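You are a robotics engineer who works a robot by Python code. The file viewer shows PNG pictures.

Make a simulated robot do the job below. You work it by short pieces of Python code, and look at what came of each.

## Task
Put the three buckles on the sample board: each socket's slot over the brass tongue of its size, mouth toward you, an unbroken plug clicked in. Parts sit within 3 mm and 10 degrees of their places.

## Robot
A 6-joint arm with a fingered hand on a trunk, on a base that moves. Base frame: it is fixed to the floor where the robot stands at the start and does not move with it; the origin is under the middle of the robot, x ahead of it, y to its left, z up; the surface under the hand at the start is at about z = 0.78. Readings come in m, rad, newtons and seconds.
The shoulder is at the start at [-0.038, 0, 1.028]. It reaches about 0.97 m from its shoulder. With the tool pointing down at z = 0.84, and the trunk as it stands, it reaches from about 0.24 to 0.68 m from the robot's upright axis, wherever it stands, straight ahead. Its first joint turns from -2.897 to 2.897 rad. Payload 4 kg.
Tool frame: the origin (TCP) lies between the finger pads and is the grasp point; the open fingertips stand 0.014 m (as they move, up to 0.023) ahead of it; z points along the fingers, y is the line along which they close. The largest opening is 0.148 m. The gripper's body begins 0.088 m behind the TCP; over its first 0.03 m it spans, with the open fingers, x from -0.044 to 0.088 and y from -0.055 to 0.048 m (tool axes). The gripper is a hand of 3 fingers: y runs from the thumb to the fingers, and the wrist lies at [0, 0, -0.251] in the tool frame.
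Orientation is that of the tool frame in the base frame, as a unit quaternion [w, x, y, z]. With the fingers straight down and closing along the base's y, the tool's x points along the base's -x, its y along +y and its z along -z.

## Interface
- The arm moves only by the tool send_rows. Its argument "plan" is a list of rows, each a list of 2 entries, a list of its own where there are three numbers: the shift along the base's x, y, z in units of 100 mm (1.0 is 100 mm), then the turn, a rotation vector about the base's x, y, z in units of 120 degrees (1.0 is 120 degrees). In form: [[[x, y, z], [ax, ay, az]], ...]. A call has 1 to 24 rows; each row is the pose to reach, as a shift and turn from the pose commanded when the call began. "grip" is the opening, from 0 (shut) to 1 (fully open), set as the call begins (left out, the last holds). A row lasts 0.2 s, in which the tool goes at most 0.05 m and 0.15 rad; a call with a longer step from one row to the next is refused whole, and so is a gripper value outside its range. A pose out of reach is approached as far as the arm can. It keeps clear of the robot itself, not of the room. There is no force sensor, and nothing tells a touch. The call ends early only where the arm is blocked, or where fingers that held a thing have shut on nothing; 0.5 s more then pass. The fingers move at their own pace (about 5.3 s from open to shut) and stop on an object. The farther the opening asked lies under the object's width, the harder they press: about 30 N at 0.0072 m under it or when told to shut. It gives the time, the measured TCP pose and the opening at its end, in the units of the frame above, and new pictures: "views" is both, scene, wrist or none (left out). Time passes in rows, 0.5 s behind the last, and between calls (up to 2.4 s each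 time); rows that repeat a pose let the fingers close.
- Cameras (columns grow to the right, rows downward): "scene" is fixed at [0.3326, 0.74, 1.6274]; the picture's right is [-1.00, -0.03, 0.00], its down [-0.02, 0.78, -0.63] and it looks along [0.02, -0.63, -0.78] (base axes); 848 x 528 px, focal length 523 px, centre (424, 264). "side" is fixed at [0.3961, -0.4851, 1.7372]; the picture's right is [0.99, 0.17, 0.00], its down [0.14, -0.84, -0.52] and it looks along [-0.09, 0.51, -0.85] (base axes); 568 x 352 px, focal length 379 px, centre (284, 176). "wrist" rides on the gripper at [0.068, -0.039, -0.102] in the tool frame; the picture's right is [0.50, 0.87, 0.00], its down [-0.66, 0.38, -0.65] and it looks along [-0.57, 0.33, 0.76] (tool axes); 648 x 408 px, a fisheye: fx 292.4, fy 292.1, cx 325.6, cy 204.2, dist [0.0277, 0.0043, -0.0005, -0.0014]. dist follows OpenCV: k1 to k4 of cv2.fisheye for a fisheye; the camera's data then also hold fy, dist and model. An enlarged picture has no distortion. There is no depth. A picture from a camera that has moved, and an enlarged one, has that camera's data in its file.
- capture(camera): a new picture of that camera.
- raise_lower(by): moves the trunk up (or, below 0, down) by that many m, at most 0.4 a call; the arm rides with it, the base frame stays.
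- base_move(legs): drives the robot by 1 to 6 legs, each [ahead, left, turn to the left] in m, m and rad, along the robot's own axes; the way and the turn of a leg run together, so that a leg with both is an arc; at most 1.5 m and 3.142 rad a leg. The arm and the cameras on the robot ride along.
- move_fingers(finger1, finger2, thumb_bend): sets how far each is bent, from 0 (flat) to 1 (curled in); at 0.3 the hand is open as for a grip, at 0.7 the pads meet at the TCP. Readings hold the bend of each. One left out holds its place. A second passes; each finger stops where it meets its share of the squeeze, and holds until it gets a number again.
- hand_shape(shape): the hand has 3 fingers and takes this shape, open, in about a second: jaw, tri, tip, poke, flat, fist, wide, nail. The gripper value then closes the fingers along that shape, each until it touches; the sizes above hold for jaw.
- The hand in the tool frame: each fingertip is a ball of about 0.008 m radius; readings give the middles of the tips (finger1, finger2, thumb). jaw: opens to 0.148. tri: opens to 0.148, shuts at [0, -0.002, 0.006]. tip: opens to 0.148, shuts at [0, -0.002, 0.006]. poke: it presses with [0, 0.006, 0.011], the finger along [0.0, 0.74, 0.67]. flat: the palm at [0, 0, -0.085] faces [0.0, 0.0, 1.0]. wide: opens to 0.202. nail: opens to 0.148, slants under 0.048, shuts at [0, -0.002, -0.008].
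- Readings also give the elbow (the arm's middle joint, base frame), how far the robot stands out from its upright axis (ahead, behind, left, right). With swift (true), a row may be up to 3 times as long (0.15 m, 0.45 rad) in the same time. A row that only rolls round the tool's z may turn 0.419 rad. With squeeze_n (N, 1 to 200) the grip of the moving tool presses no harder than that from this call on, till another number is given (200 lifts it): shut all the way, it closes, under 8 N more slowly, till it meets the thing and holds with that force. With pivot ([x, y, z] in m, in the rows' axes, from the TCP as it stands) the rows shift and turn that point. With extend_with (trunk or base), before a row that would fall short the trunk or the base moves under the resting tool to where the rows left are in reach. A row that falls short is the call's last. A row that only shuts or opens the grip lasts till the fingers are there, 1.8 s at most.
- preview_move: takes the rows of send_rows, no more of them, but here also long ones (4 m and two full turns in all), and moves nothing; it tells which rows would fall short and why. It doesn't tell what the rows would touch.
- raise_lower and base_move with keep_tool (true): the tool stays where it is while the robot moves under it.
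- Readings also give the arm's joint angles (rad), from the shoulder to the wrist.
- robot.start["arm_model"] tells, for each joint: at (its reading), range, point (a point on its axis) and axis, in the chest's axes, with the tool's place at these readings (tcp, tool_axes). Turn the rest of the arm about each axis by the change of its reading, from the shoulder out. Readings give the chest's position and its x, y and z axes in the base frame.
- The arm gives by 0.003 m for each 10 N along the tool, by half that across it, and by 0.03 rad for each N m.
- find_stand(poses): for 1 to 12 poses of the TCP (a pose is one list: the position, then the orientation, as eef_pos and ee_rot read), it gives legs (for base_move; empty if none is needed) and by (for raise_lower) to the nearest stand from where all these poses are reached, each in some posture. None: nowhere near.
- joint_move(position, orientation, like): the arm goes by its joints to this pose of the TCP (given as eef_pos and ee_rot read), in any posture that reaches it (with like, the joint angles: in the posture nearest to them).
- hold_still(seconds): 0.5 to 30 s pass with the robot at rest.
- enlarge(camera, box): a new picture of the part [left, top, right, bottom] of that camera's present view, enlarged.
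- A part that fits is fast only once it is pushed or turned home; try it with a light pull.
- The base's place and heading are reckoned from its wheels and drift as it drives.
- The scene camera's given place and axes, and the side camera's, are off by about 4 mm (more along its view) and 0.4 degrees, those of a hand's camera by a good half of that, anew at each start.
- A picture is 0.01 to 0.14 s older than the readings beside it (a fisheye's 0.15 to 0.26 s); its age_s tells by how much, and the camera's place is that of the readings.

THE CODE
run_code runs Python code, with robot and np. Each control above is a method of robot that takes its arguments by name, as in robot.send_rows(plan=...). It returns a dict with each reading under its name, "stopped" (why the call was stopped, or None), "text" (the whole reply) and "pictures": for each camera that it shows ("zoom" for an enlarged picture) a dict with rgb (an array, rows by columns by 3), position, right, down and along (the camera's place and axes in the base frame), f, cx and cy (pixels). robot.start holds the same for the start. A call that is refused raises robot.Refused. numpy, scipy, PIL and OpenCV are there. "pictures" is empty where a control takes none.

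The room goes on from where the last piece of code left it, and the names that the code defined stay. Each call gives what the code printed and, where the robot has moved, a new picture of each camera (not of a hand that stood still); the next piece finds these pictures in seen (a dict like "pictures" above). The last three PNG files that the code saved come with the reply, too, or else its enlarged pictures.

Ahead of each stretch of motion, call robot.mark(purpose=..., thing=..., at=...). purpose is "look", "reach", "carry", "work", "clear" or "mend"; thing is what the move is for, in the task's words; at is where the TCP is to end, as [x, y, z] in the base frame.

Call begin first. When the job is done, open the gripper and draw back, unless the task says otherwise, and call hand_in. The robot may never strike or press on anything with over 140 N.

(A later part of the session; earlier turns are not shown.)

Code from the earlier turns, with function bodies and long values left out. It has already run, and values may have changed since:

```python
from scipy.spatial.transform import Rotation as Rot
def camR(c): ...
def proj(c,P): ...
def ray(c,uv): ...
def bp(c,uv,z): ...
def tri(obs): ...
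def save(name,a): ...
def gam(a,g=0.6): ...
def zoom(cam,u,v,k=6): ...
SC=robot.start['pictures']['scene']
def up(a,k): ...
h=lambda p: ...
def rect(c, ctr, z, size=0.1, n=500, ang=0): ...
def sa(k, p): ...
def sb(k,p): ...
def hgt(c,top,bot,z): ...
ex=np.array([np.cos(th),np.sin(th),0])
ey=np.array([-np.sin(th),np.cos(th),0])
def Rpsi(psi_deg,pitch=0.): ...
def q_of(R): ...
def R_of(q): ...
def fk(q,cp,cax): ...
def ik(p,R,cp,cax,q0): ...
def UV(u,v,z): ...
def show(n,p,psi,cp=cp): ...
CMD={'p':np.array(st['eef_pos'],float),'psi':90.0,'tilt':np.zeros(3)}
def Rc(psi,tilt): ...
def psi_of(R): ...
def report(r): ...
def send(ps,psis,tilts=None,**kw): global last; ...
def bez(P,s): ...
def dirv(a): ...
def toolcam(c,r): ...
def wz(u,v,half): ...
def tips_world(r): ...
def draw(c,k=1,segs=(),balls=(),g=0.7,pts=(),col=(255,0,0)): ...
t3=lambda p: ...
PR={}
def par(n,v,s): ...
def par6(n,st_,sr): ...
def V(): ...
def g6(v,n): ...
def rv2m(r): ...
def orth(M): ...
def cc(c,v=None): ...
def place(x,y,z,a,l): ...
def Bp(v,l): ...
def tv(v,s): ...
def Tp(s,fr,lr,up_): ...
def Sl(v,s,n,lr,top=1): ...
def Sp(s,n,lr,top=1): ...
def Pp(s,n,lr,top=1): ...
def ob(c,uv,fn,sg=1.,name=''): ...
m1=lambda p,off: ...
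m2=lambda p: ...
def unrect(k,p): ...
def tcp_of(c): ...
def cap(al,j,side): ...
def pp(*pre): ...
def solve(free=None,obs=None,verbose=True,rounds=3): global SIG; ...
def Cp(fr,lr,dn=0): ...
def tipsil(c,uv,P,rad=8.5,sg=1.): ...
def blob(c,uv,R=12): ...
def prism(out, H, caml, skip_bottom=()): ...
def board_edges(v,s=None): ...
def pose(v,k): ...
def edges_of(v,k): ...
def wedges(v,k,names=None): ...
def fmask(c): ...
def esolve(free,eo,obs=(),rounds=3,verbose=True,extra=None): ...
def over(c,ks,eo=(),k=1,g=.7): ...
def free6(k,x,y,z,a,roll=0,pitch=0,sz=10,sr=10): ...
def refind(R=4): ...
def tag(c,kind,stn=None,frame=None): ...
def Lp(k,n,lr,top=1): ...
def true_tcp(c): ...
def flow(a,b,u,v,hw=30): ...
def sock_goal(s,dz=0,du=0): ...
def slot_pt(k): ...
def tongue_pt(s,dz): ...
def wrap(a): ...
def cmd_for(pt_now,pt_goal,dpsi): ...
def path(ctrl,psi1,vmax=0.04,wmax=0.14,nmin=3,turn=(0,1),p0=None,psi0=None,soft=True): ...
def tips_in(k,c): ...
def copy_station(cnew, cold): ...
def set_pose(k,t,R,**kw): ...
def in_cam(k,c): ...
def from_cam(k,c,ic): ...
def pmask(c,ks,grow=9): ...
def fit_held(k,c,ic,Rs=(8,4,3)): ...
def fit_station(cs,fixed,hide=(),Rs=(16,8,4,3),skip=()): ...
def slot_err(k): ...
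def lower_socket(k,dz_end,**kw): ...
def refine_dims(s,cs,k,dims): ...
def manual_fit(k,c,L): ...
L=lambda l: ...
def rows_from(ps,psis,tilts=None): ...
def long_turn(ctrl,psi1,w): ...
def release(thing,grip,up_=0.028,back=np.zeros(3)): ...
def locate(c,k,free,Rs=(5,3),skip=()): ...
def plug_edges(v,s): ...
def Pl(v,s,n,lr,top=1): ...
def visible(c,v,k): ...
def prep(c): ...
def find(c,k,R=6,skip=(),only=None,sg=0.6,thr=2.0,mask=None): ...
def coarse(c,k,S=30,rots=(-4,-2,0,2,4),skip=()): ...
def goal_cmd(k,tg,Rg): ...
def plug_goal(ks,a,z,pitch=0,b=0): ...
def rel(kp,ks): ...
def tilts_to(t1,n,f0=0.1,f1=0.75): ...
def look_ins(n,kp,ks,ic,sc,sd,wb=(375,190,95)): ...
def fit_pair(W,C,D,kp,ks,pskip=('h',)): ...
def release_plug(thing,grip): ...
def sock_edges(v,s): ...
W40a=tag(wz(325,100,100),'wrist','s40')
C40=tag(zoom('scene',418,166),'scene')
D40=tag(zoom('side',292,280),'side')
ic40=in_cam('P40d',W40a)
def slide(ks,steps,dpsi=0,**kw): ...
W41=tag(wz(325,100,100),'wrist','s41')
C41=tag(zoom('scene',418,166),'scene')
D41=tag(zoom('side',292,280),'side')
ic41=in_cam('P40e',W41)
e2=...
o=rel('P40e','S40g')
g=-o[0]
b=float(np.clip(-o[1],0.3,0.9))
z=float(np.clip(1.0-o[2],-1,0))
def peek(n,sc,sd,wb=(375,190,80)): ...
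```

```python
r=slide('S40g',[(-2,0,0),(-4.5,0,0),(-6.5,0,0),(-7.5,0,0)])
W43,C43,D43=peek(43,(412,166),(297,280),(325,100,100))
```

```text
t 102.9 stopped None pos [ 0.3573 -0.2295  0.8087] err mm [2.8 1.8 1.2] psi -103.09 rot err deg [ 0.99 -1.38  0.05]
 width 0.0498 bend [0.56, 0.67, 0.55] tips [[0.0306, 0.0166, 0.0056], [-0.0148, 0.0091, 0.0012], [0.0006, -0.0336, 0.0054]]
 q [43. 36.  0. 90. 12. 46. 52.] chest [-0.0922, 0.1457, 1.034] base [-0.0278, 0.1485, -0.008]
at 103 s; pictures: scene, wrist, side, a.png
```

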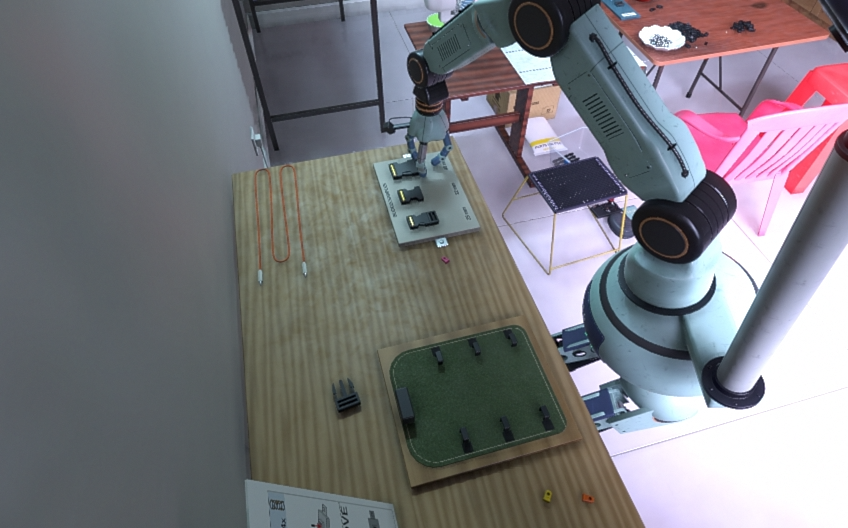

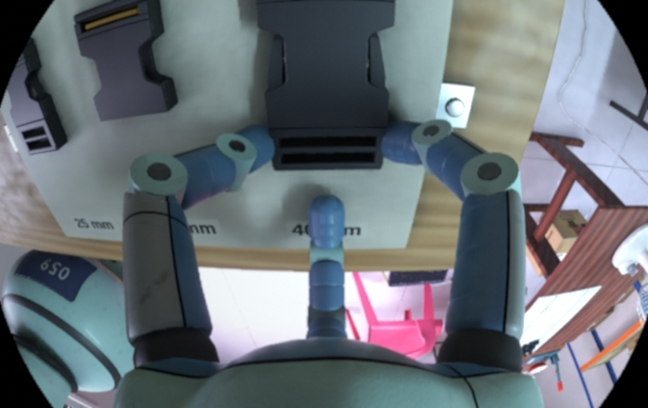

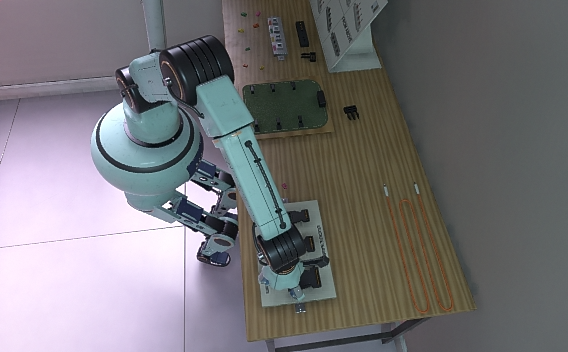

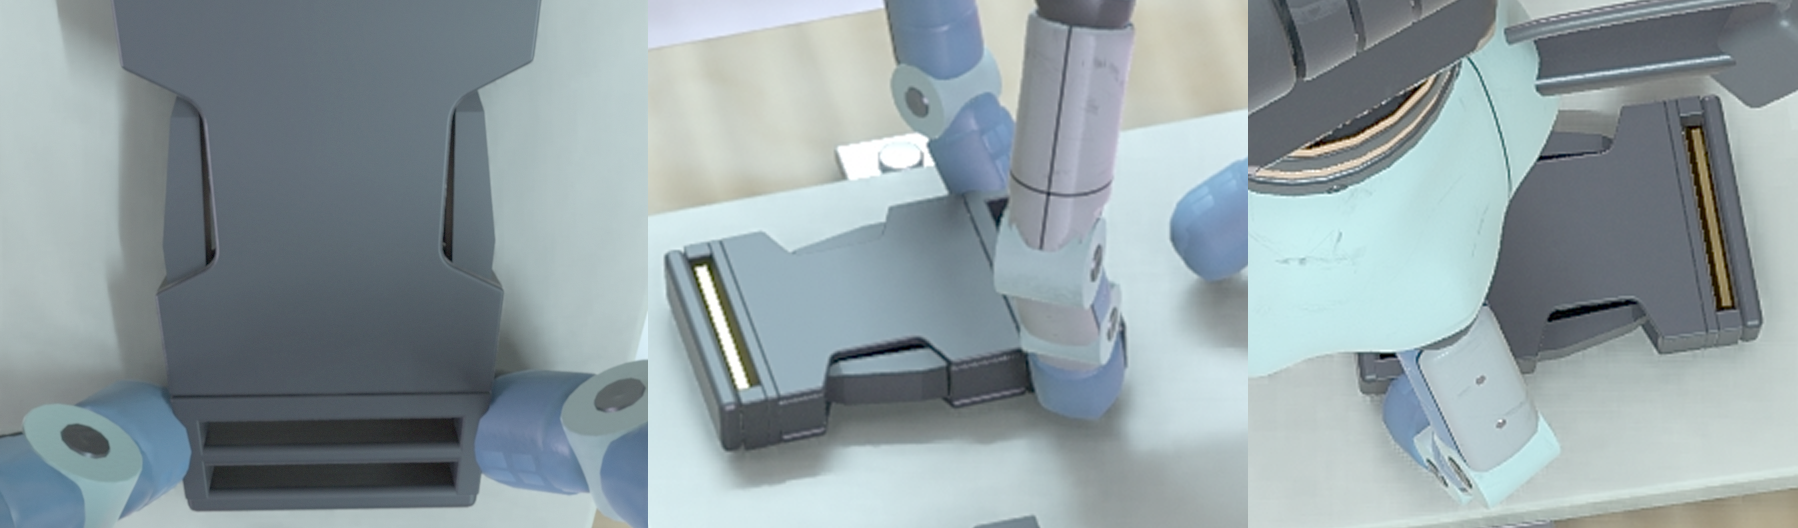

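```python
def release_plug(thing,grip,dz=0.0015,up_=0.032):
    p1_=CMD['p']+0.003*ex;p0=p1_+[0,0,dz];end=p0+[0,0,up_]
    robot.mark(purpose='clear',thing=thing,at=[float(x) for x in end])
    send([p1_+[0,0,dz*.3],p0,p0],[CMD['psi']]*3,grip=grip)
    ps=[p0+(end-p0)*f for f in (.12,.42,.8,.97,1)]
    return send(ps,[CMD['psi']]*len(ps),[CMD['tilt']*f for f in (1,.8,.4,.1,0)])
r=release_plug('40 mm plug',0.49)
C44=tag(zoom('scene',412,166),'scene');D44=tag(zoom('side',297,280),'side')
v=V();tgt=place(v['P32.x'],v['P32.y'],794.6,v['P32.a'],(-24.5,0,0))-[0.0003,0.001,0];psi=v['P32.a'];print(tgt,tgt@ex,psi,'tray edge',bp(cc(SC),(413,487),0.793)@ex,bp(cc(SC),(378,349),0.793)@ex)
assert tgt@ex-0.05>bp(cc(SC),(413,487),0.793)@ex
p0=CMD['p'].copy()
ps,an=path([p0+[0.02,0.05,0.03],tgt+[0,0,0.08]-0.08*ey,tgt+[0,0,0.06],tgt+[0,0,0.04],tgt],psi,vmax=0.036,turn=(0,0.7))
print(len(ps),[(round(p@ex,3),round(p@ey,3),round(p[2],3)) for p in ps[10:]]);pv=robot.preview_move(plan=rows_from(ps,an))['text'];print(pv)
print('tray block',[(bp(cc(SC),p,0.825)@ex,bp(cc(SC),p,0.825)@ey) for p in [(396,389),(402,420)]])
save('a.png',np.hstack([over(C44,[],k=2,g=.55)[250:778,550:1150],over(D44,[],k=2,g=.55)[100:628,350:900]]))
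```

```text
t 104.0 stopped None pos [ 0.3579 -0.228   0.81  ] err mm [0.6 2.4 1. ] psi -103.2 rot err deg [ 1.12 -1.28 -0.06]
 width 0.075 bend [0.48, 0.53, 0.5] tips [[0.0438, 0.0241, 0.0063], [-0.0353, 0.0201, 0.0053], [-0.0007, -0.0447, 0.0059]]
 q [43. 36.  0. 90. 12. 47. 52.] chest [-0.0925, 0.1456, 1.034] base [-0.0278, 0.1485, -0.01]
t 105.5 stopped None pos [ 0.3569 -0.2288  0.8425] err mm [-0.4  1.6  1.5] psi -103.1 rot err deg [-0.03 -0.23  0.05]
 width 0.0729 bend [0.5, 0.5, 0.5] tips [[0.0374, 0.0219, 0.0062], [-0.0383, 0.022, 0.0062], [0.0007, -0.0443, 0.0056]]
 q [43. 33.  0. 89. 10. 50. 54.] chest [-0.0926, 0.1455, 1.034] base [-0.0278, 0.1485, -0.01]
[0.47008822 0.38302933 0.7946    ] 0.5611342645387113 -65.25476887691867 tray edge 0.49148506316807145 0.49279346112654937
23 [(np.float64(0.446), np.float64(-0.028), np.float64(0.864)), (np.float64(0.461), np.float64(0.002), np.float64(0.863)), (np.float64(0.477), np.float64(0.033), np.float64(0.862)), (np.float64(0.492), np.float64(0.064), np.float64(0.861)), (np.float64(0.507), np.float64(0.095), np.float64(0.859)), (np.float64(0.521), np.float64(0.126), np.float64(0.856)), (np.float64(0.535), np.float64(0.157), np.float64(0.852)), (np.float64(0.547), np.float64(0.188), np.float64(0.846)), (np.float64(0.558), np.float64(0.218), np.float64(0.832)), (np.float64(0.561), np.float64(0.229), np.float64(0.812)), (np.float64(0.561), np.float64(0.23), np.float64(0.8)), (np.float64(0.561), np.float64(0.23), np.float64(0.796)), (np.float64(0.561), np.float64(0.23), np.float64(0.795))]
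every row is in reach
fingertips at the last pose, as now bent (base frame): [[0.515, 0.38, 0.789], [0.446, 0.348, 0.789], [0.453, 0.424, 0.789]]
tray block [(np.float64(0.4814994000721009), np.float64(0.23293656759806833)), (np.float64(0.4845550673321493), np.float64(0.28722266056297097))]
at 105 s; pictures: scene, wrist, side, a.png
```

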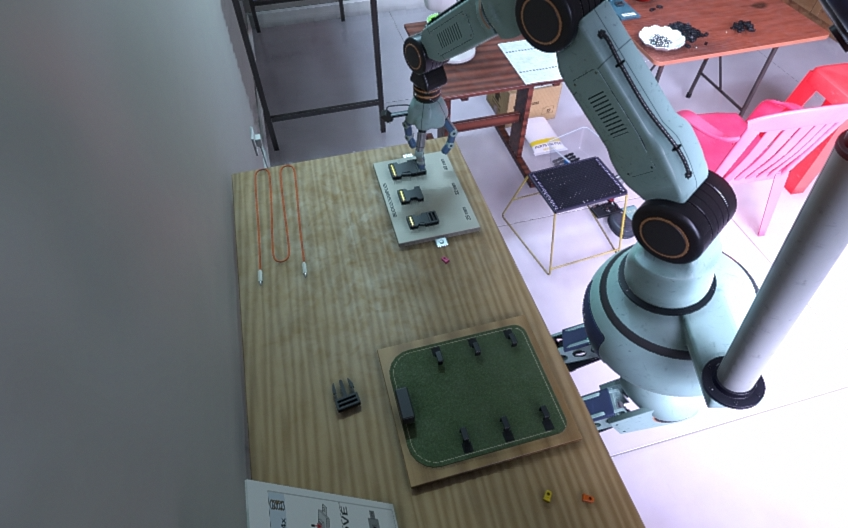

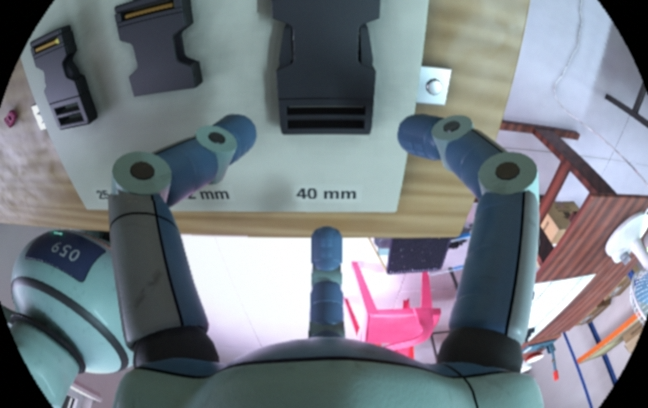

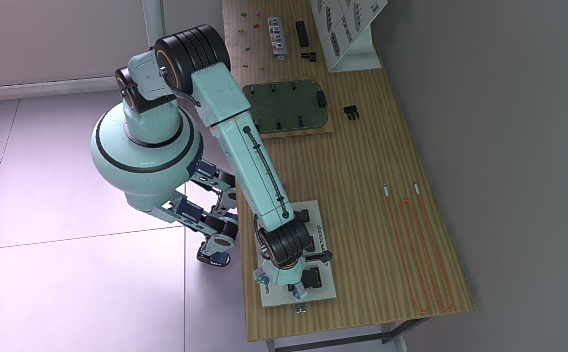

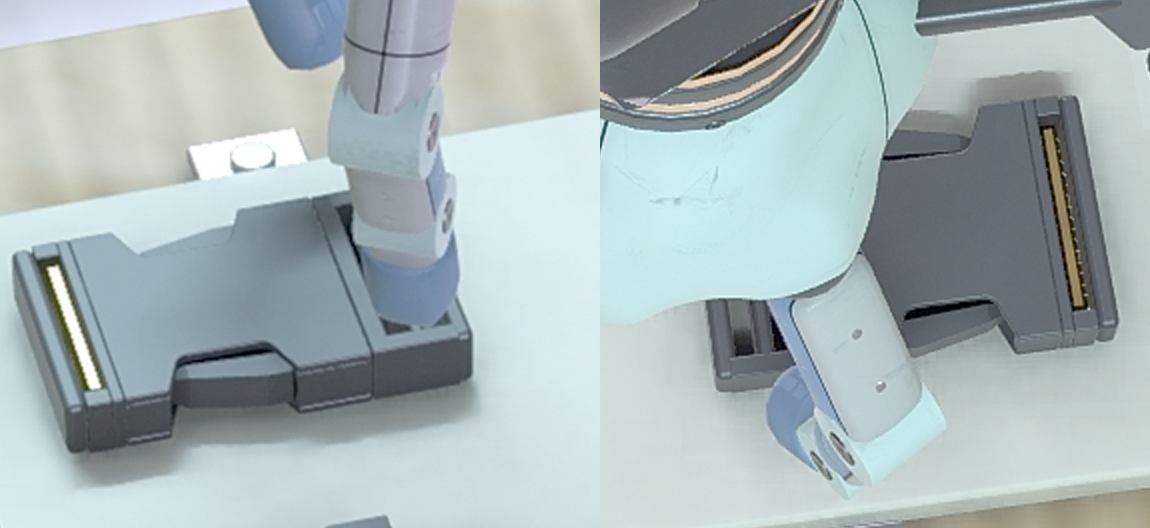

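```python
robot.mark(purpose='reach',thing='32 mm plug',at=[float(x) for x in tgt])
r=send(ps,an,grip=0.42)
W45a=tag(wz(375,190,95),'wrist','s45');C45=tag(zoom('scene',346,396),'scene');D45=tag(zoom('side',351,110),'side')
for i in range(3): PR[f's45.t{i}'][2]=3
eo=locate(W45a,'P32',['s45.']);tips_in('P32',W45a)
save('a.png',over(W45a,['P32'],eo))
```

```text
t 110.2 stopped None pos [0.47   0.3841 0.7942] err mm [-0.1  1.1 -0.4] psi -65.51 rot err deg [ 0.17  0.27 -0.26]
 width 0.0625 bend [0.53, 0.53, 0.53] tips [[0.0341, 0.0194, 0.0058], [-0.0345, 0.0199, 0.0056], [-0.0002, -0.0392, 0.0056]]
 q [-25.  38.   0.  84.  -6.  48.  93.] chest [-0.0927, 0.1455, 1.034] base [-0.0278, 0.1484, -0.01]
17 edges, median 0.34 []
true tcp [0.4693 0.3836 0.7938] minus cmd [-0.8  0.5 -0.8] tcp in part [-24.6  -1.2  13.9] tips in part [[-5.1, 32.8, 7.7], [-4.8, -35.8, 8.3], [-63.8, -1.3, 8.5]]
at 110 s; pictures: scene, wrist, side, a.png
```

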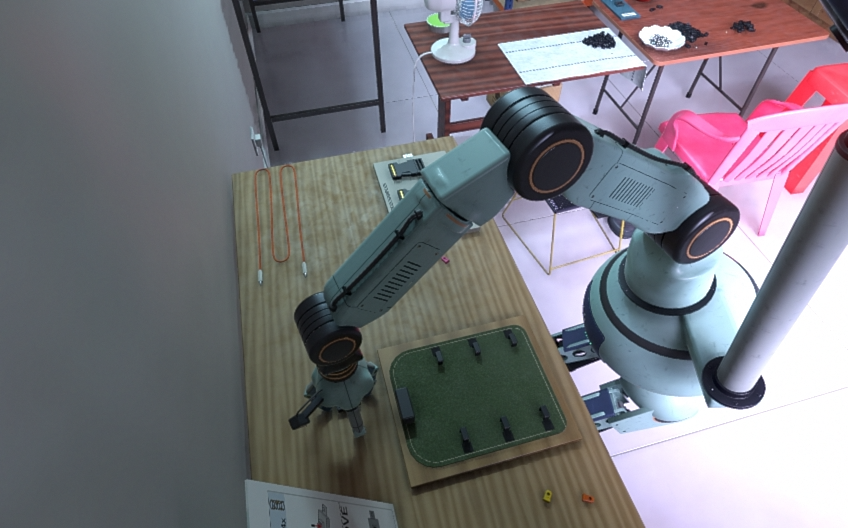

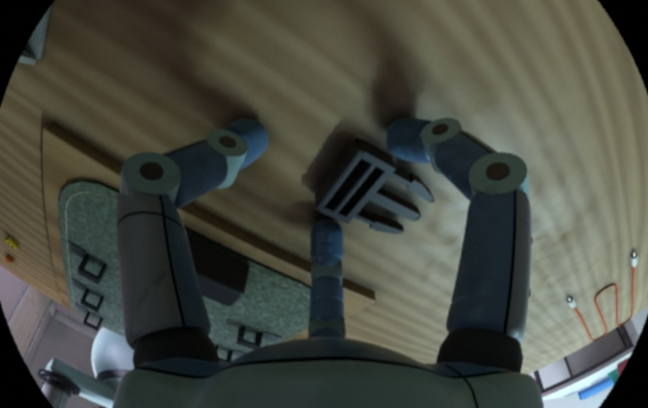

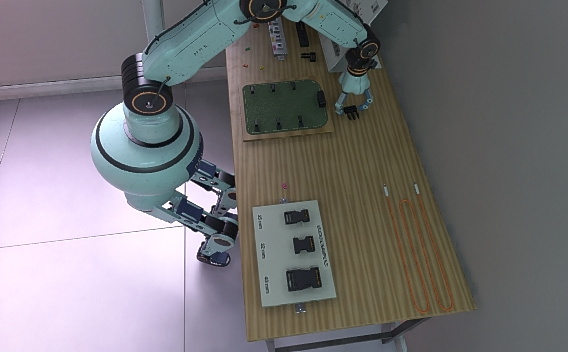

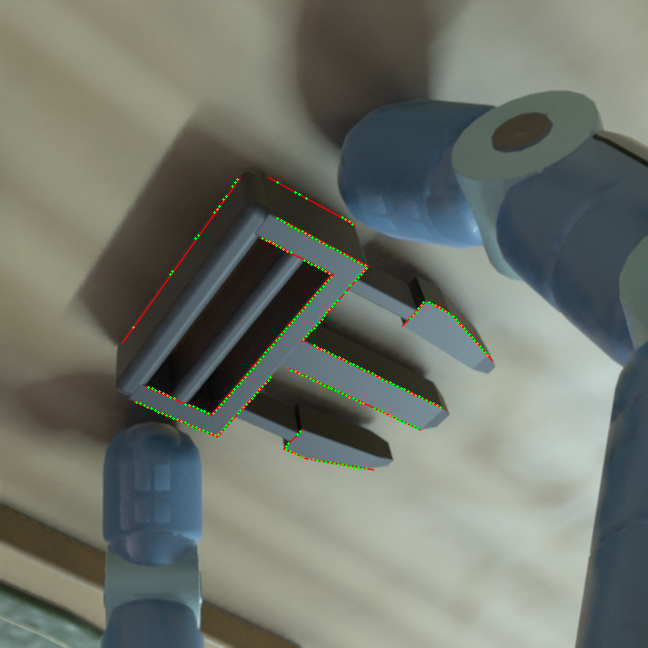

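```python
PR['pp32'][0]=33.5
t,R=pose(V(),'P32');p=CMD['p']+R@np.array([0,1.2,0.5])/1000
r=send([p,p,p],[CMD['psi']+0.2]*3,grip=0.255,squeeze_n=12)
W46a=tag(wz(365,185,95),'wrist','s46');D46=tag(zoom('side',351,110),'side')
v=V();g=place(v['P32.x'],v['P32.y'],782,v['P32.a'],(-6,0,0))*1000;free6('P32a',*g,v['P32.a'],pitch=5)
eo=locate(W46a,'P32a',['P32a'],Rs=(8,5,3));pp('P32a');tips_in('P32a',W46a);ic46=in_cam('P32a',W46a)
save('a.png',np.hstack([over(W46a,['P32a'],eo)[:528],over(D46,['P32a'],k=2)[100:628,350:850]]))
```

```text
t 111.2 stopped None pos [0.4709 0.3823 0.7959] err mm [-0.3 -1.2  0.8] psi -64.82 rot err deg [0.17 0.27 0.24]
 width 0.0403 bend [0.6, 0.6, 0.61] tips [[0.0265, 0.0087, 0.0039], [-0.0261, 0.0095, 0.0049], [0.0005, -0.0178, 0.0027]]
 q [-25.  38.   0.  84.  -6.  48.  93.] chest [-0.0925, 0.1456, 1.034] base [-0.0278, 0.1485, -0.01]
15 edges, median 0.32 [('P32a', 'w1', 's46', -1.6)]
P32a.x 479.66±0.07; P32a.y 367.20±0.13; P32a.z 782.54±0.17; P32a.a -64.92±0.13; P32a.roll 0.35±0.17; P32a.pitch 4.40±0.19
true tcp [0.4714 0.3836 0.7955] minus cmd [0.2 0.1 0.4] tcp in part [-19.3  -0.5  11.5] tips in part [[-10.3, 25.9, 7.9], [-9.5, -26.7, 7.6], [-36.9, -0.0, 7.5]]
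at 111 s; pictures: scene, wrist, side, a.png
```

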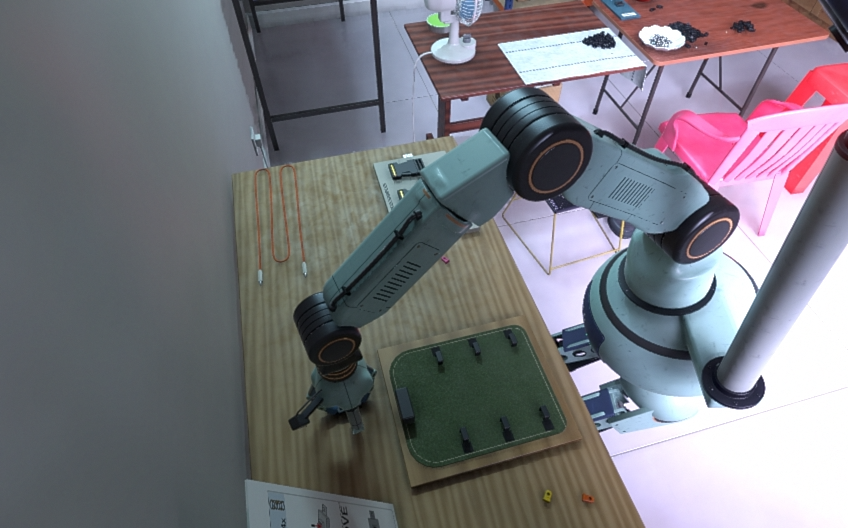

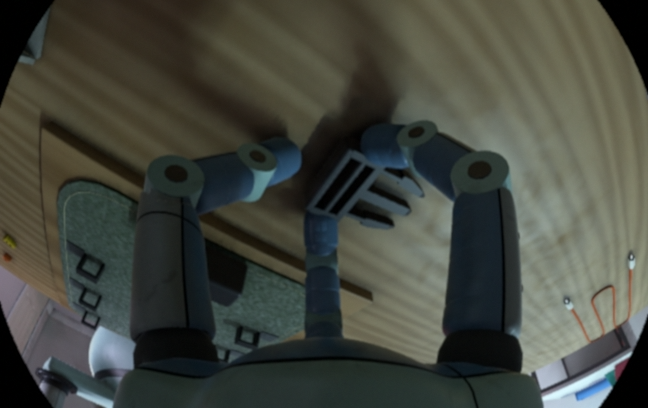

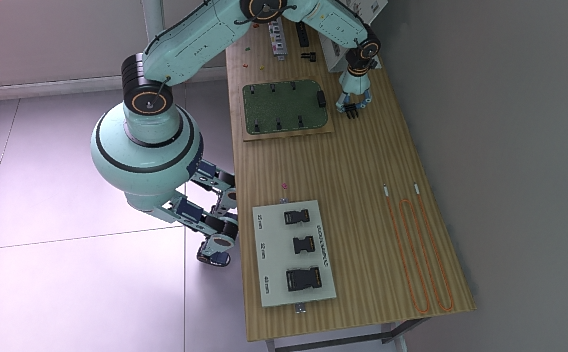

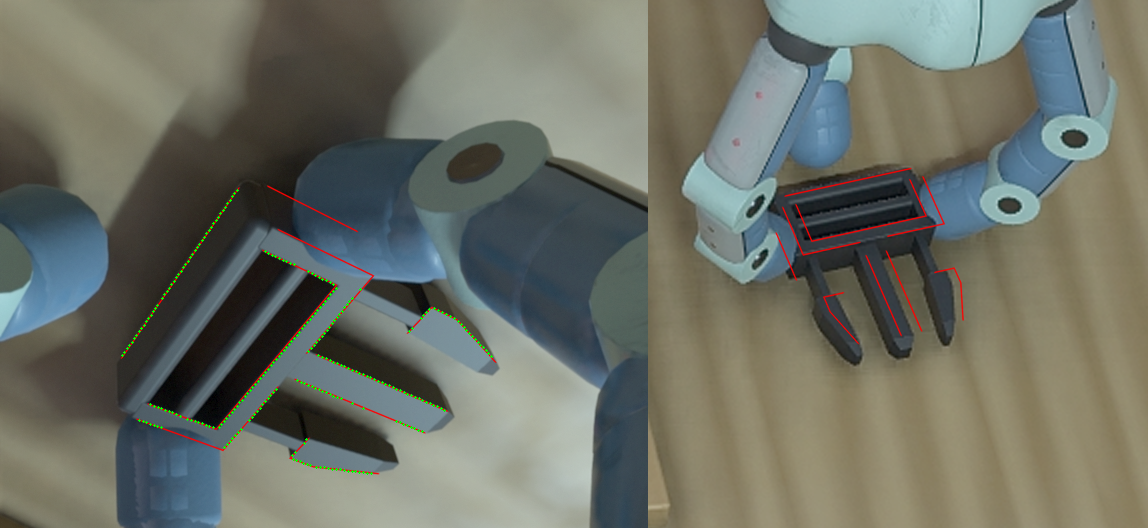

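```python
tgt,psi,tl=goal_cmd('P32a',*plug_goal('S32h',-40,4.5,1.3));tgt=tgt-[0.0004,0.0025,0];print(tgt,psi,np.degrees(tl))
p0=CMD['p'].copy();pre=[p0+[0,0,0.003]]
ps,an=path([p0+[0,0,0.06],p0+[0,0,0.075]-0.05*ey,tgt+0.02*ex+0.09*ey+[0,0,0.06],tgt-0.006*ex+[0,0,0.04],tgt],psi,vmax=0.034,turn=(0.15,0.75),p0=pre[0])
ps=pre+ps;an=[CMD['psi']]+an
T=tilts_to(tl,len(ps),0.2,0.75);print(len(ps),[(round(float(p@ex),3),round(float(p@ey),3),round(float(p[2]),3)) for p in ps[:5]+ps[-8:]])
pv=robot.preview_move(plan=rows_from(ps,an,T))['text'];print(pv);assert pv.startswith('every')
robot.mark(purpose='carry',thing='32 mm plug',at=[float(x) for x in tgt])
r=send(ps,an,T)
W47a=tag(wz(365,185,95),'wrist','s47');W47c=tag(wz(410,235,60),'wrist','s47');C47=tag(zoom('scene',424,192),'scene');D47=tag(zoom('side',290,246),'side')
for i in range(3): PR[f's47.t{i}'][2]=4
from_cam('P32b',W47a,ic46);eo=locate(W47a,'P32b',['P32b'],Rs=(8,5,3));ic47=in_cam('P32b',W47a);rel('P32b','S32h');tips_in('P32b',W47a)
save('a.png',np.hstack([over(W47a,['P32b','S32h'])[:528],over(C47,['P32b','S32h'],k=2)[250:778,550:1150],over(D47,['P32b','S32h'],k=2)[100:628,300:850]]))
```

```text
[ 0.30950088 -0.15150192  0.8100433 ] 16.752191390759208 [ 0.5655442  -3.07012863 -0.00929985]
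24 [(0.562, 0.23, 0.798), (0.562, 0.229, 0.809), (0.558, 0.218, 0.828), (0.542, 0.193, 0.842), (0.526, 0.168, 0.849), (0.315, -0.126, 0.854), (0.296, -0.154, 0.85), (0.278, -0.182, 0.845), (0.262, -0.21, 0.836), (0.253, -0.228, 0.825), (0.252, -0.234, 0.815), (0.252, -0.235, 0.811), (0.252, -0.235, 0.81)]
every row is in reach
fingertips at the last pose, as now bent (base frame): [[0.312, -0.123, 0.807], [0.327, -0.173, 0.806], [0.293, -0.156, 0.808]]
t 116.4 stopped None pos [ 0.3116 -0.15    0.811 ] err mm [2.1 1.5 1. ] psi 16.68 rot err deg [ 0.68 -2.93 -0.08]
 width 0.0383 bend [0.58, 0.59, 0.6] tips [[0.0264, 0.0138, 0.0067], [-0.0252, 0.0123, 0.0067], [-0.0008, -0.0272, 0.0059]]
 q [ 40.  25.   0. 111.  16.  35. -70.] chest [-0.0926, 0.1456, 1.034] base [-0.0278, 0.1485, -0.01]
14 edges, median 0.37 []
plug front in socket [-37.8   -2.41   3.04] tip offset [-4.44 -2.85  3.82] rot deg [ 0.5  -1.36 -0.66]
true tcp [ 0.3103 -0.1515  0.8107] minus cmd [0.8 0.  0.7] tcp in part [-21.4  -0.9  13.4] tips in part [[-7.5, 25.5, 6.8], [-8.7, -26.1, 7.4], [-48.4, -2.0, 6.6]]
at 116 s; pictures: scene, wrist, side, a.png
```

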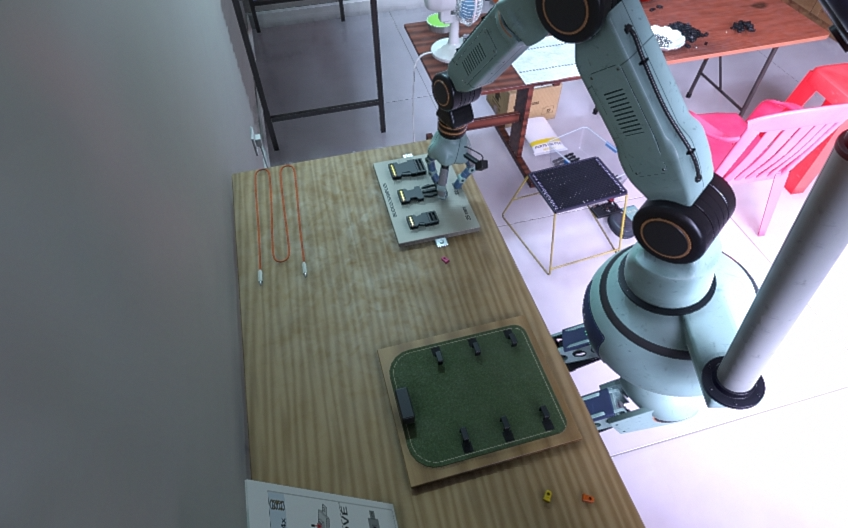

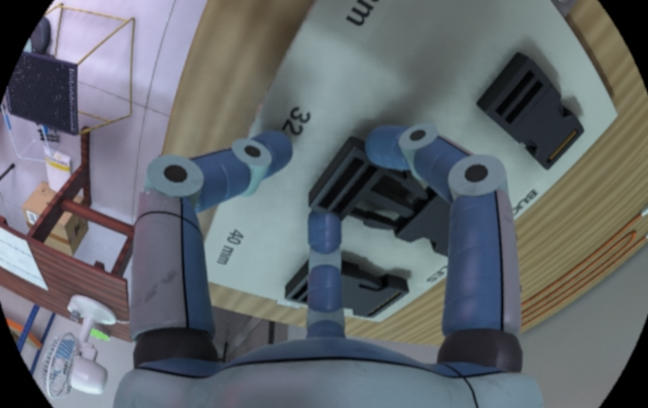

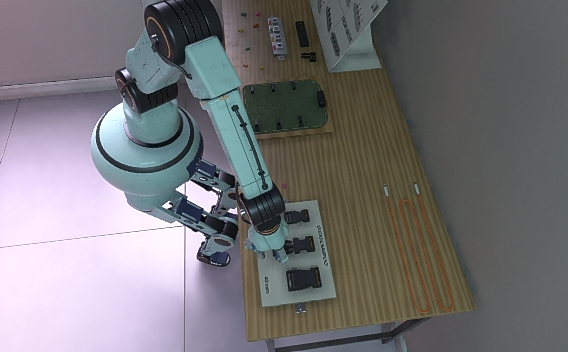

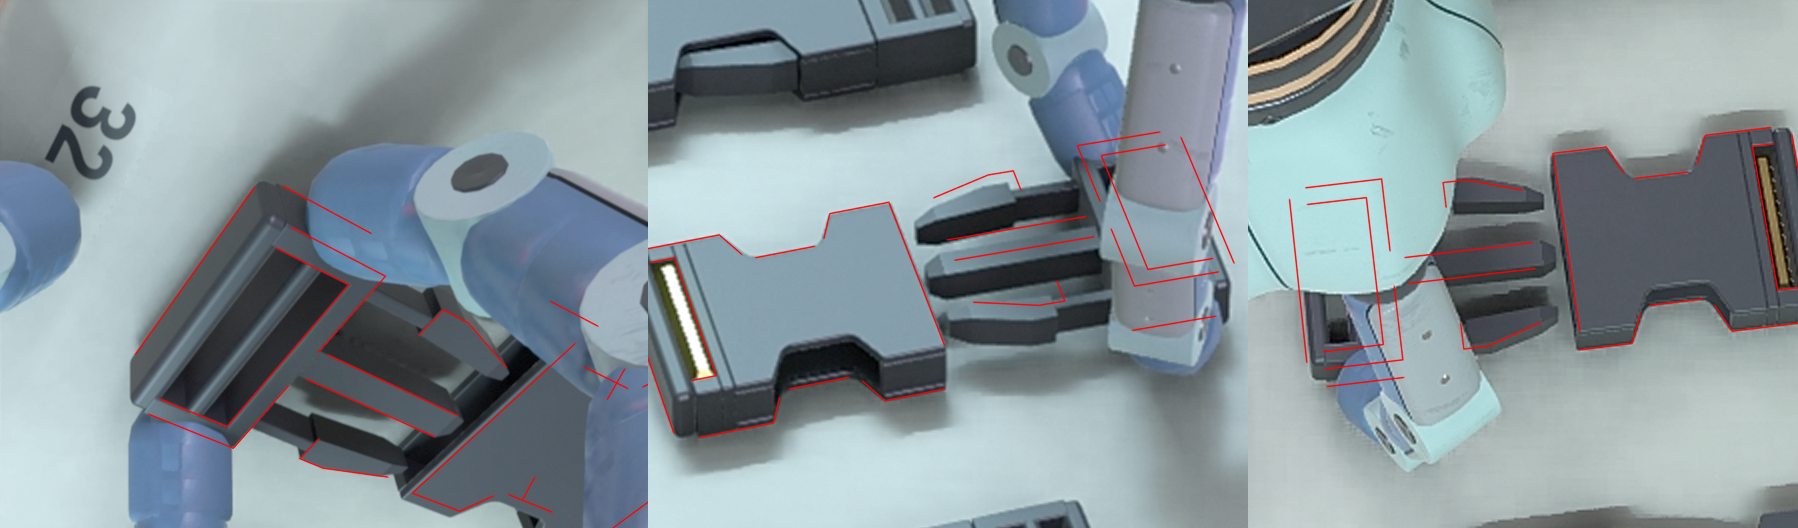

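```python
o=[(W47a,np.array(p,float),Lp('S32h',n,lr,1),1.5,n) for p,n,lr in [((403,496),'m',-1),((451,516),'n1',-1)]]
esolve(['s47.t'],[],o,verbose=False);from_cam('P32b',W47a,ic47);rel('P32b','S32h')
for R in (7,5,4,3):
    e2=find(W47a,'P32b',3)+find(W47c,'S32h',R,only=['r0','r1','r2'])+find(C47,'S32h',3)+find(D47,'S32h',3,skip=['m'])+find(C47,'P32b',R,only=['cl','h','g','k','f1'])+find(D47,'P32b',R,only=['cl','hl','gl'])
    esolve(['s47.','P32b','S32h'],e2,o)
rel('P32b','S32h');slot_err('S32h');tips_in('P32b',W47a);ic47=in_cam('P32b',W47a);pp('P32b')
save('a.png',np.hstack([over(W47a,['P32b','S32h'],e2)[:528],over(C47,['P32b','S32h'],e2,k=2)[250:778,550:1150],over(D47,['P32b','S32h'],e2,k=2)[100:628,300:850]]))
```

```text
plug front in socket [-36.17  -1.31   2.15] tip offset [-2.82 -1.75  2.94] rot deg [ 0.5  -1.36 -0.67]
54 edges, median 0.37 [('P32b', 'bb', 's47', -1.5)]
56 edges, median 0.33 [('P32b', 'bb', 's47', -1.6)]
56 edges, median 0.34 [('P32b', 'bb', 's47', -1.5)]
56 edges, median 0.34 [('P32b', 'bb', 's47', -1.6)]
plug front in socket [-36.34  -0.98   2.13] tip offset [-2.88 -1.63  2.37] rot deg [-0.04 -0.4  -1.13]
slot - tongue (u,v,z) [0.49 0.33 0.3 ] yaw -0.05 roll -0.35 pitch -0.22
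true tcp [ 0.3107 -0.1494  0.8096] minus cmd [ 1.2  2.1 -0.4] tcp in part [-21.8  -0.7  14. ] tips in part [[-8.1, 25.9, 7.7], [-9.0, -25.7, 7.8], [-48.8, -1.8, 7.0]]
P32b.x 331.71±0.08; P32b.y -142.84±0.09; P32b.z 795.92±0.12; P32b.a 15.81±0.15; P32b.roll -0.39±0.18; P32b.pitch -0.62±0.24
at 116 s; pictures: a.png
```

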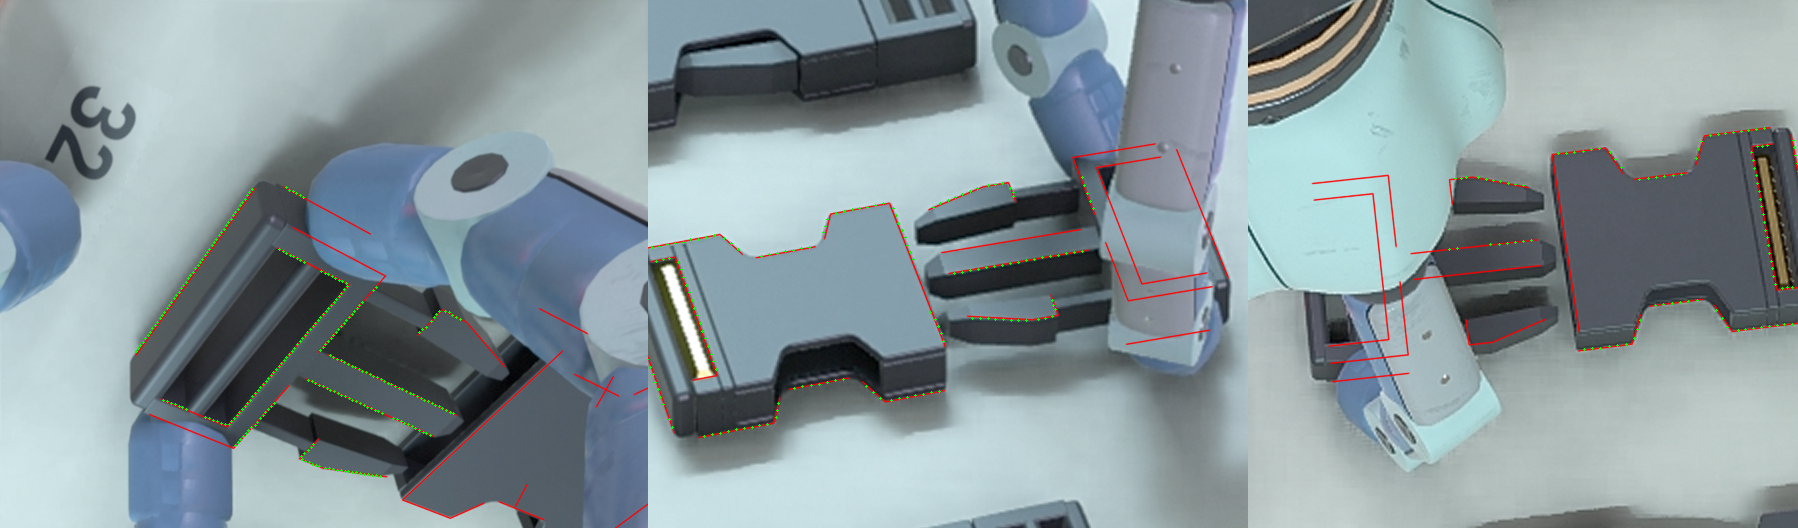

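```python
tgt,psi,tl=goal_cmd('P32b',*plug_goal('S32h',-35.8,0.9,1.2));print((tgt-CMD['p'])*1000,psi,np.degrees(tl))
p0=CMD['p'].copy();e=dirv(V()['S32h.a'])
robot.mark(purpose='work',thing='32 mm plug',at=[float(x) for x in tgt+0.039*e])
ps=[p0+(tgt-p0)*.75,tgt+0.0005*e]+[tgt+e*a/1000 for a in (2.5,5.5,9,12.5,14.5,15)]
r=send(ps,[CMD['psi']*.25+psi*.75]+[psi]*7,[CMD['tilt']*.25+tl*.75]+[tl]*7)
W48=tag(wz(365,185,95),'wrist','s48');C48=tag(zoom('scene',420,192),'scene');D48=tag(zoom('side',293,246),'side')
for i in range(3): PR[f's48.t{i}'][2]=4;PR[f's48.t{i}'][0]=PR[f's47.t{i}'][0]
from_cam('P32c',W48,ic47);eo=locate(W48,'P32c',['P32c'],Rs=(6,3),skip=['h']);ic48=in_cam('P32c',W48);rel('P32c','S32h')
print('in-hand change',((ic48[0]-ic47[0])@ic47[1]).round(1),np.degrees(Rot.from_matrix(ic47[1].T@ic48[1]).as_rotvec()).round(1))
fit_pair(W48,C48,D48,'P32c','S32h')
```

```text
[ 0.88184037  0.69114989 -0.29466038] 17.858146889962285 [ 4.64615312e-01 -1.19987711e+00  8.32623934e-04]
t 118.5 stopped None pos [ 0.3239 -0.1445  0.8091] err mm [-0.8  1.9 -0.6] psi 17.98 rot err deg [ 0.55 -1.39  0.12]
 width 0.0383 bend [0.59, 0.59, 0.6] tips [[0.0249, 0.0138, 0.0054], [-0.025, 0.0142, 0.0062], [-0.0008, -0.0272, 0.0059]]
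 q [ 38.  26.   0. 109.  13.  37. -67.] chest [-0.0925, 0.1456, 1.034] base [-0.0278, 0.1485, -0.01]
12 edges, median 0.38 []
plug front in socket [-22.13  -0.11   0.8 ] tip offset [11.43  0.2   0.41] rot deg [1.07 0.67 0.71]
in-hand change [-0.1  0.2  0.5] [ 0.4 -0.4  0.4]
51 edges, median 0.35 [('P32c', 'bb', 's48', -1.4)]
slot - tongue (u,v,z) [0.5  0.34 0.23] yaw 0.07 roll -0.39 pitch -0.16
plug front in socket [-22.09   1.1    0.58] tip offset [1.15e+01 1.27e+00 1.00e-02] rot deg [0.65 0.98 0.39]
true tcp [ 0.3244 -0.1439  0.8083] minus cmd [-0.4  2.5 -1.5] tcp in part [-21.8  -0.6  13.6] tips in part [[-7.9, 24.4, 8.6], [-7.2, -25.5, 8.0], [-48.7, -1.6, 6.7]]
at 118 s; pictures: scene, wrist, side, a.png
```

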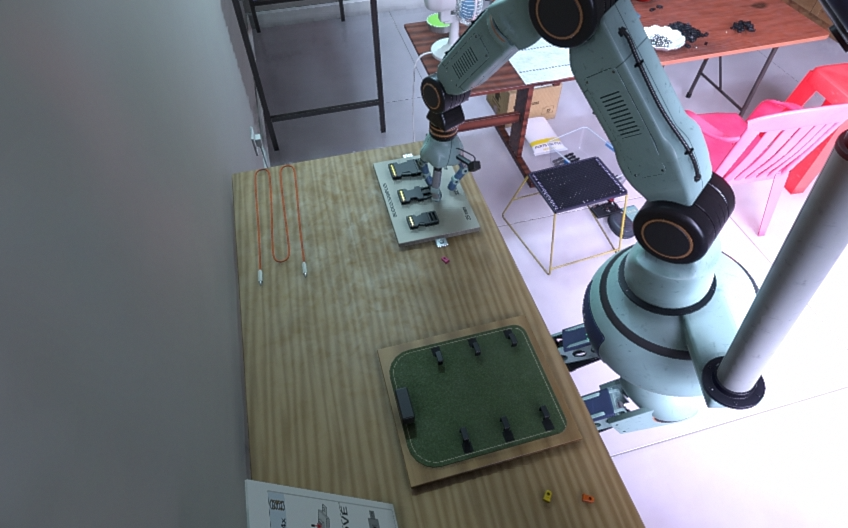

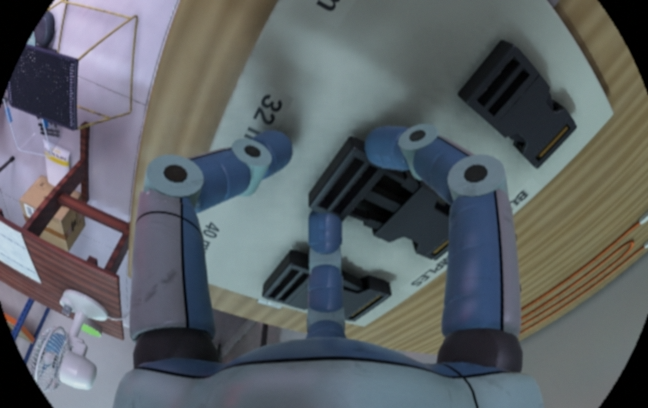

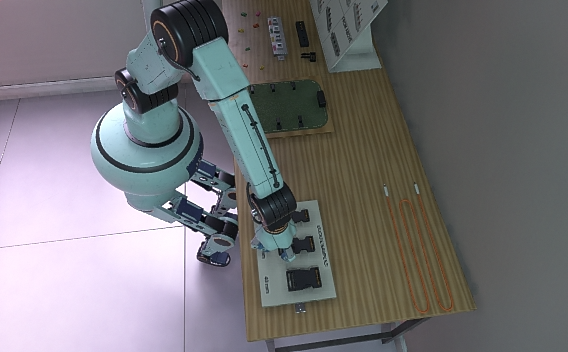

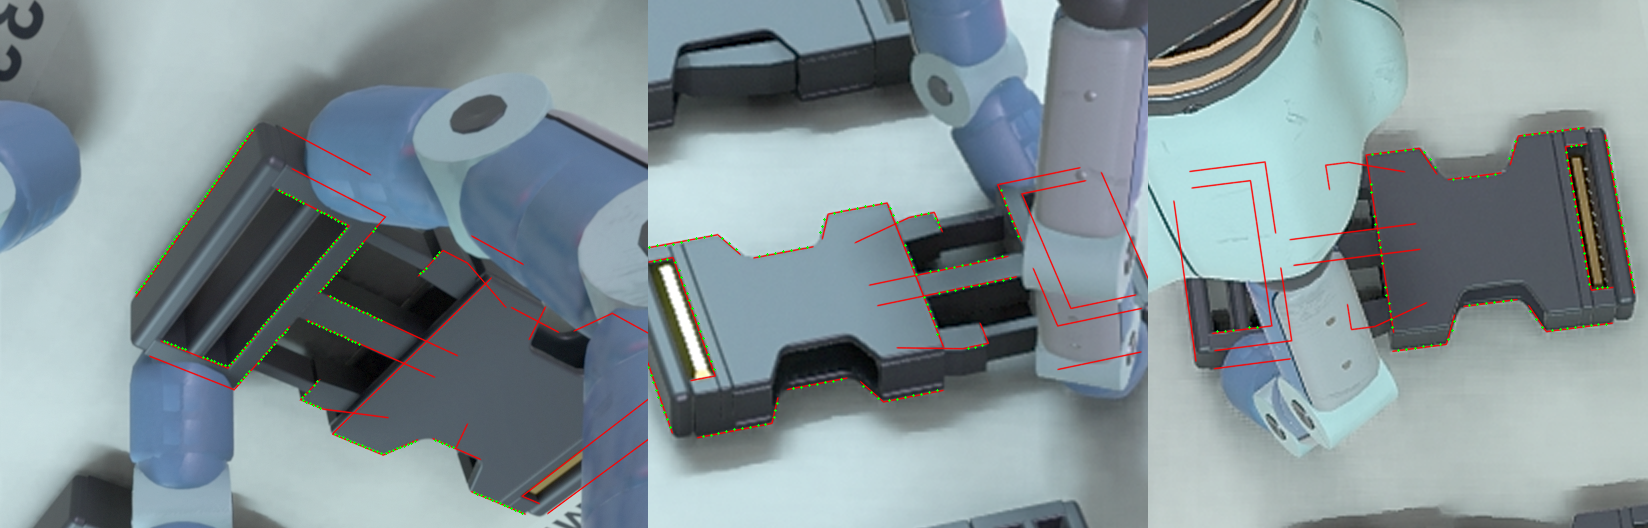

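```python
g=22.1
r=slide('S32h',[(a,-1.0,0.1) for a in (1.2,4.5,8.5,12.5,16.5,g-2,g+1,g+2.9,g+3.2)],dpsi=-0.2)
W49,C49,D49=peek(49,(418,192),(296,246))
```

```text
t 120.8 stopped None pos [ 0.3477 -0.1395  0.8094] err mm [-1.5  0.5 -0.4] psi 17.72 rot err deg [ 0.7  -0.79  0.07]
 width 0.0383 bend [0.59, 0.59, 0.6] tips [[0.0251, 0.0119, 0.0057], [-0.0253, 0.0121, 0.0061], [-0.0008, -0.0272, 0.0059]]
 q [ 36.  28.   0. 105.  11.  39. -62.] chest [-0.0931, 0.1454, 1.034] base [-0.0278, 0.1485, -0.01]
at 121 s; pictures: scene, wrist, side, a.png
```

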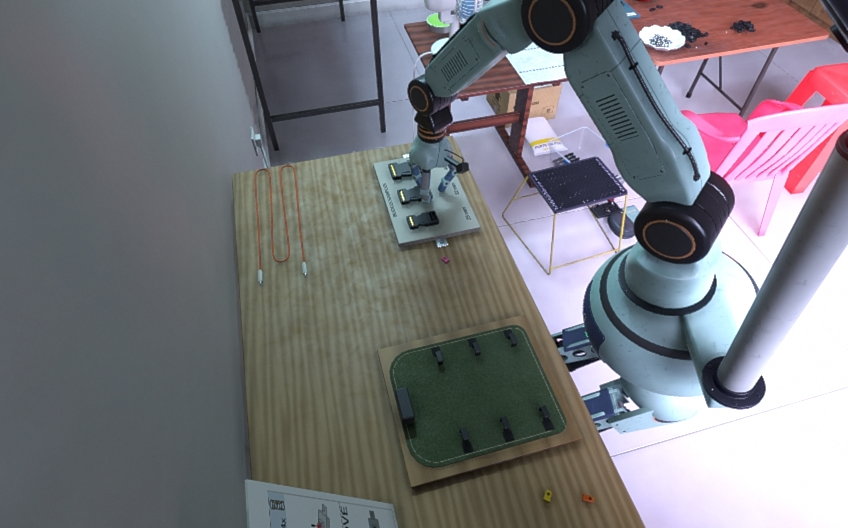

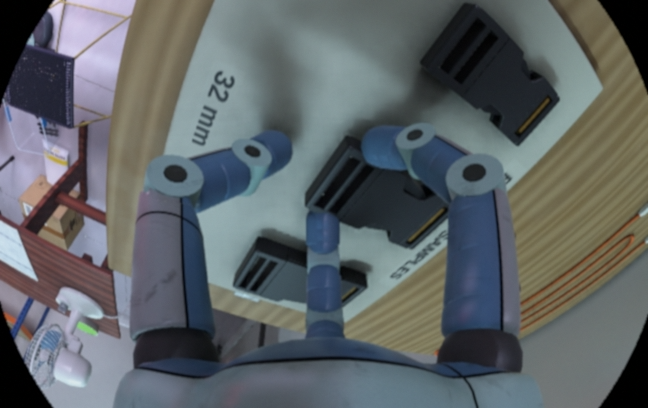

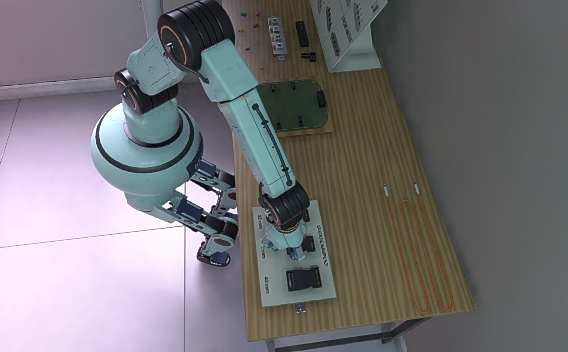

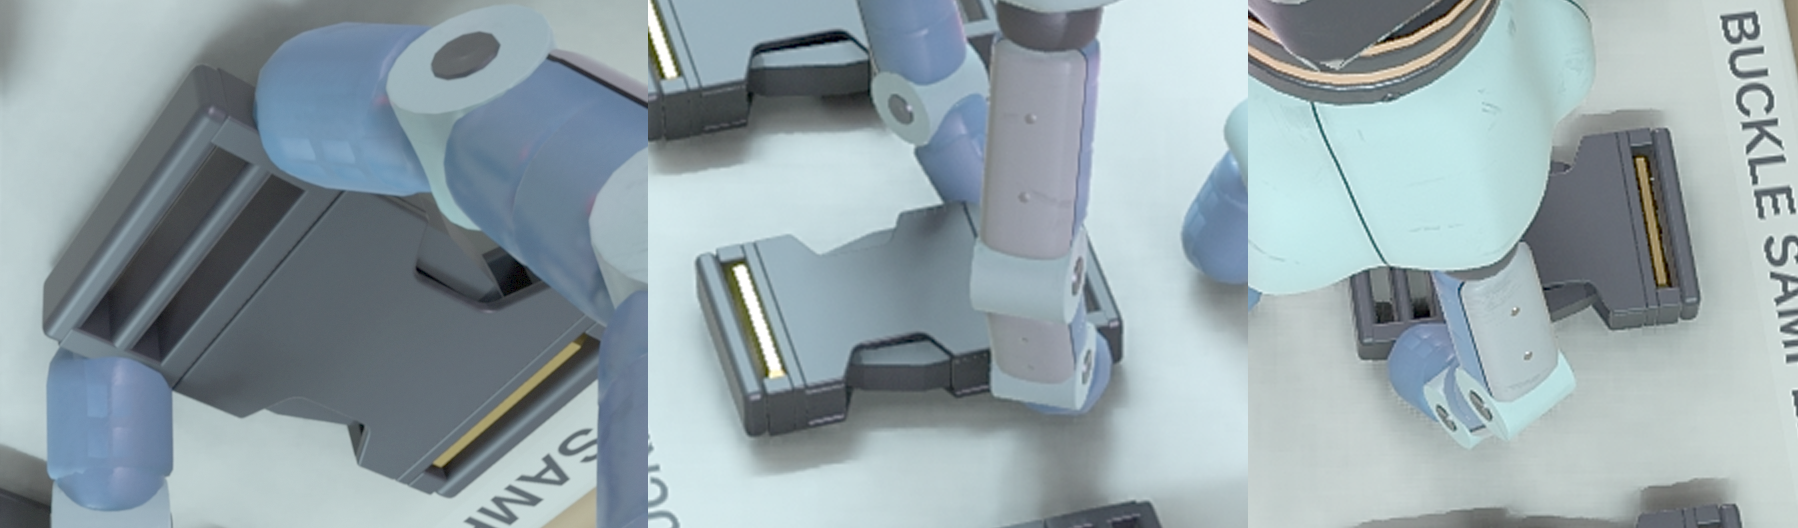

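```python
r=slide('S32h',[(-2,0,0),(-4.5,0,0),(-6.7,0,0),(-7.7,0,0)])
W50,C50,D50=peek(50,(418,192),(296,246))
```

```text
t 122.1 stopped None pos [ 0.3424 -0.1399  0.8109] err mm [0.5 2.3 1.1] psi 17.72 rot err deg [ 0.56 -0.98  0.07]
 width 0.0379 bend [0.58, 0.58, 0.6] tips [[0.0249, 0.0147, 0.0068], [-0.0251, 0.0154, 0.0061], [-0.0008, -0.0272, 0.0059]]
 q [ 36.  27.   0. 106.  12.  39. -63.] chest [-0.0924, 0.1456, 1.034] base [-0.0278, 0.1485, -0.01]
at 122 s; pictures: scene, wrist, side, a.png
```

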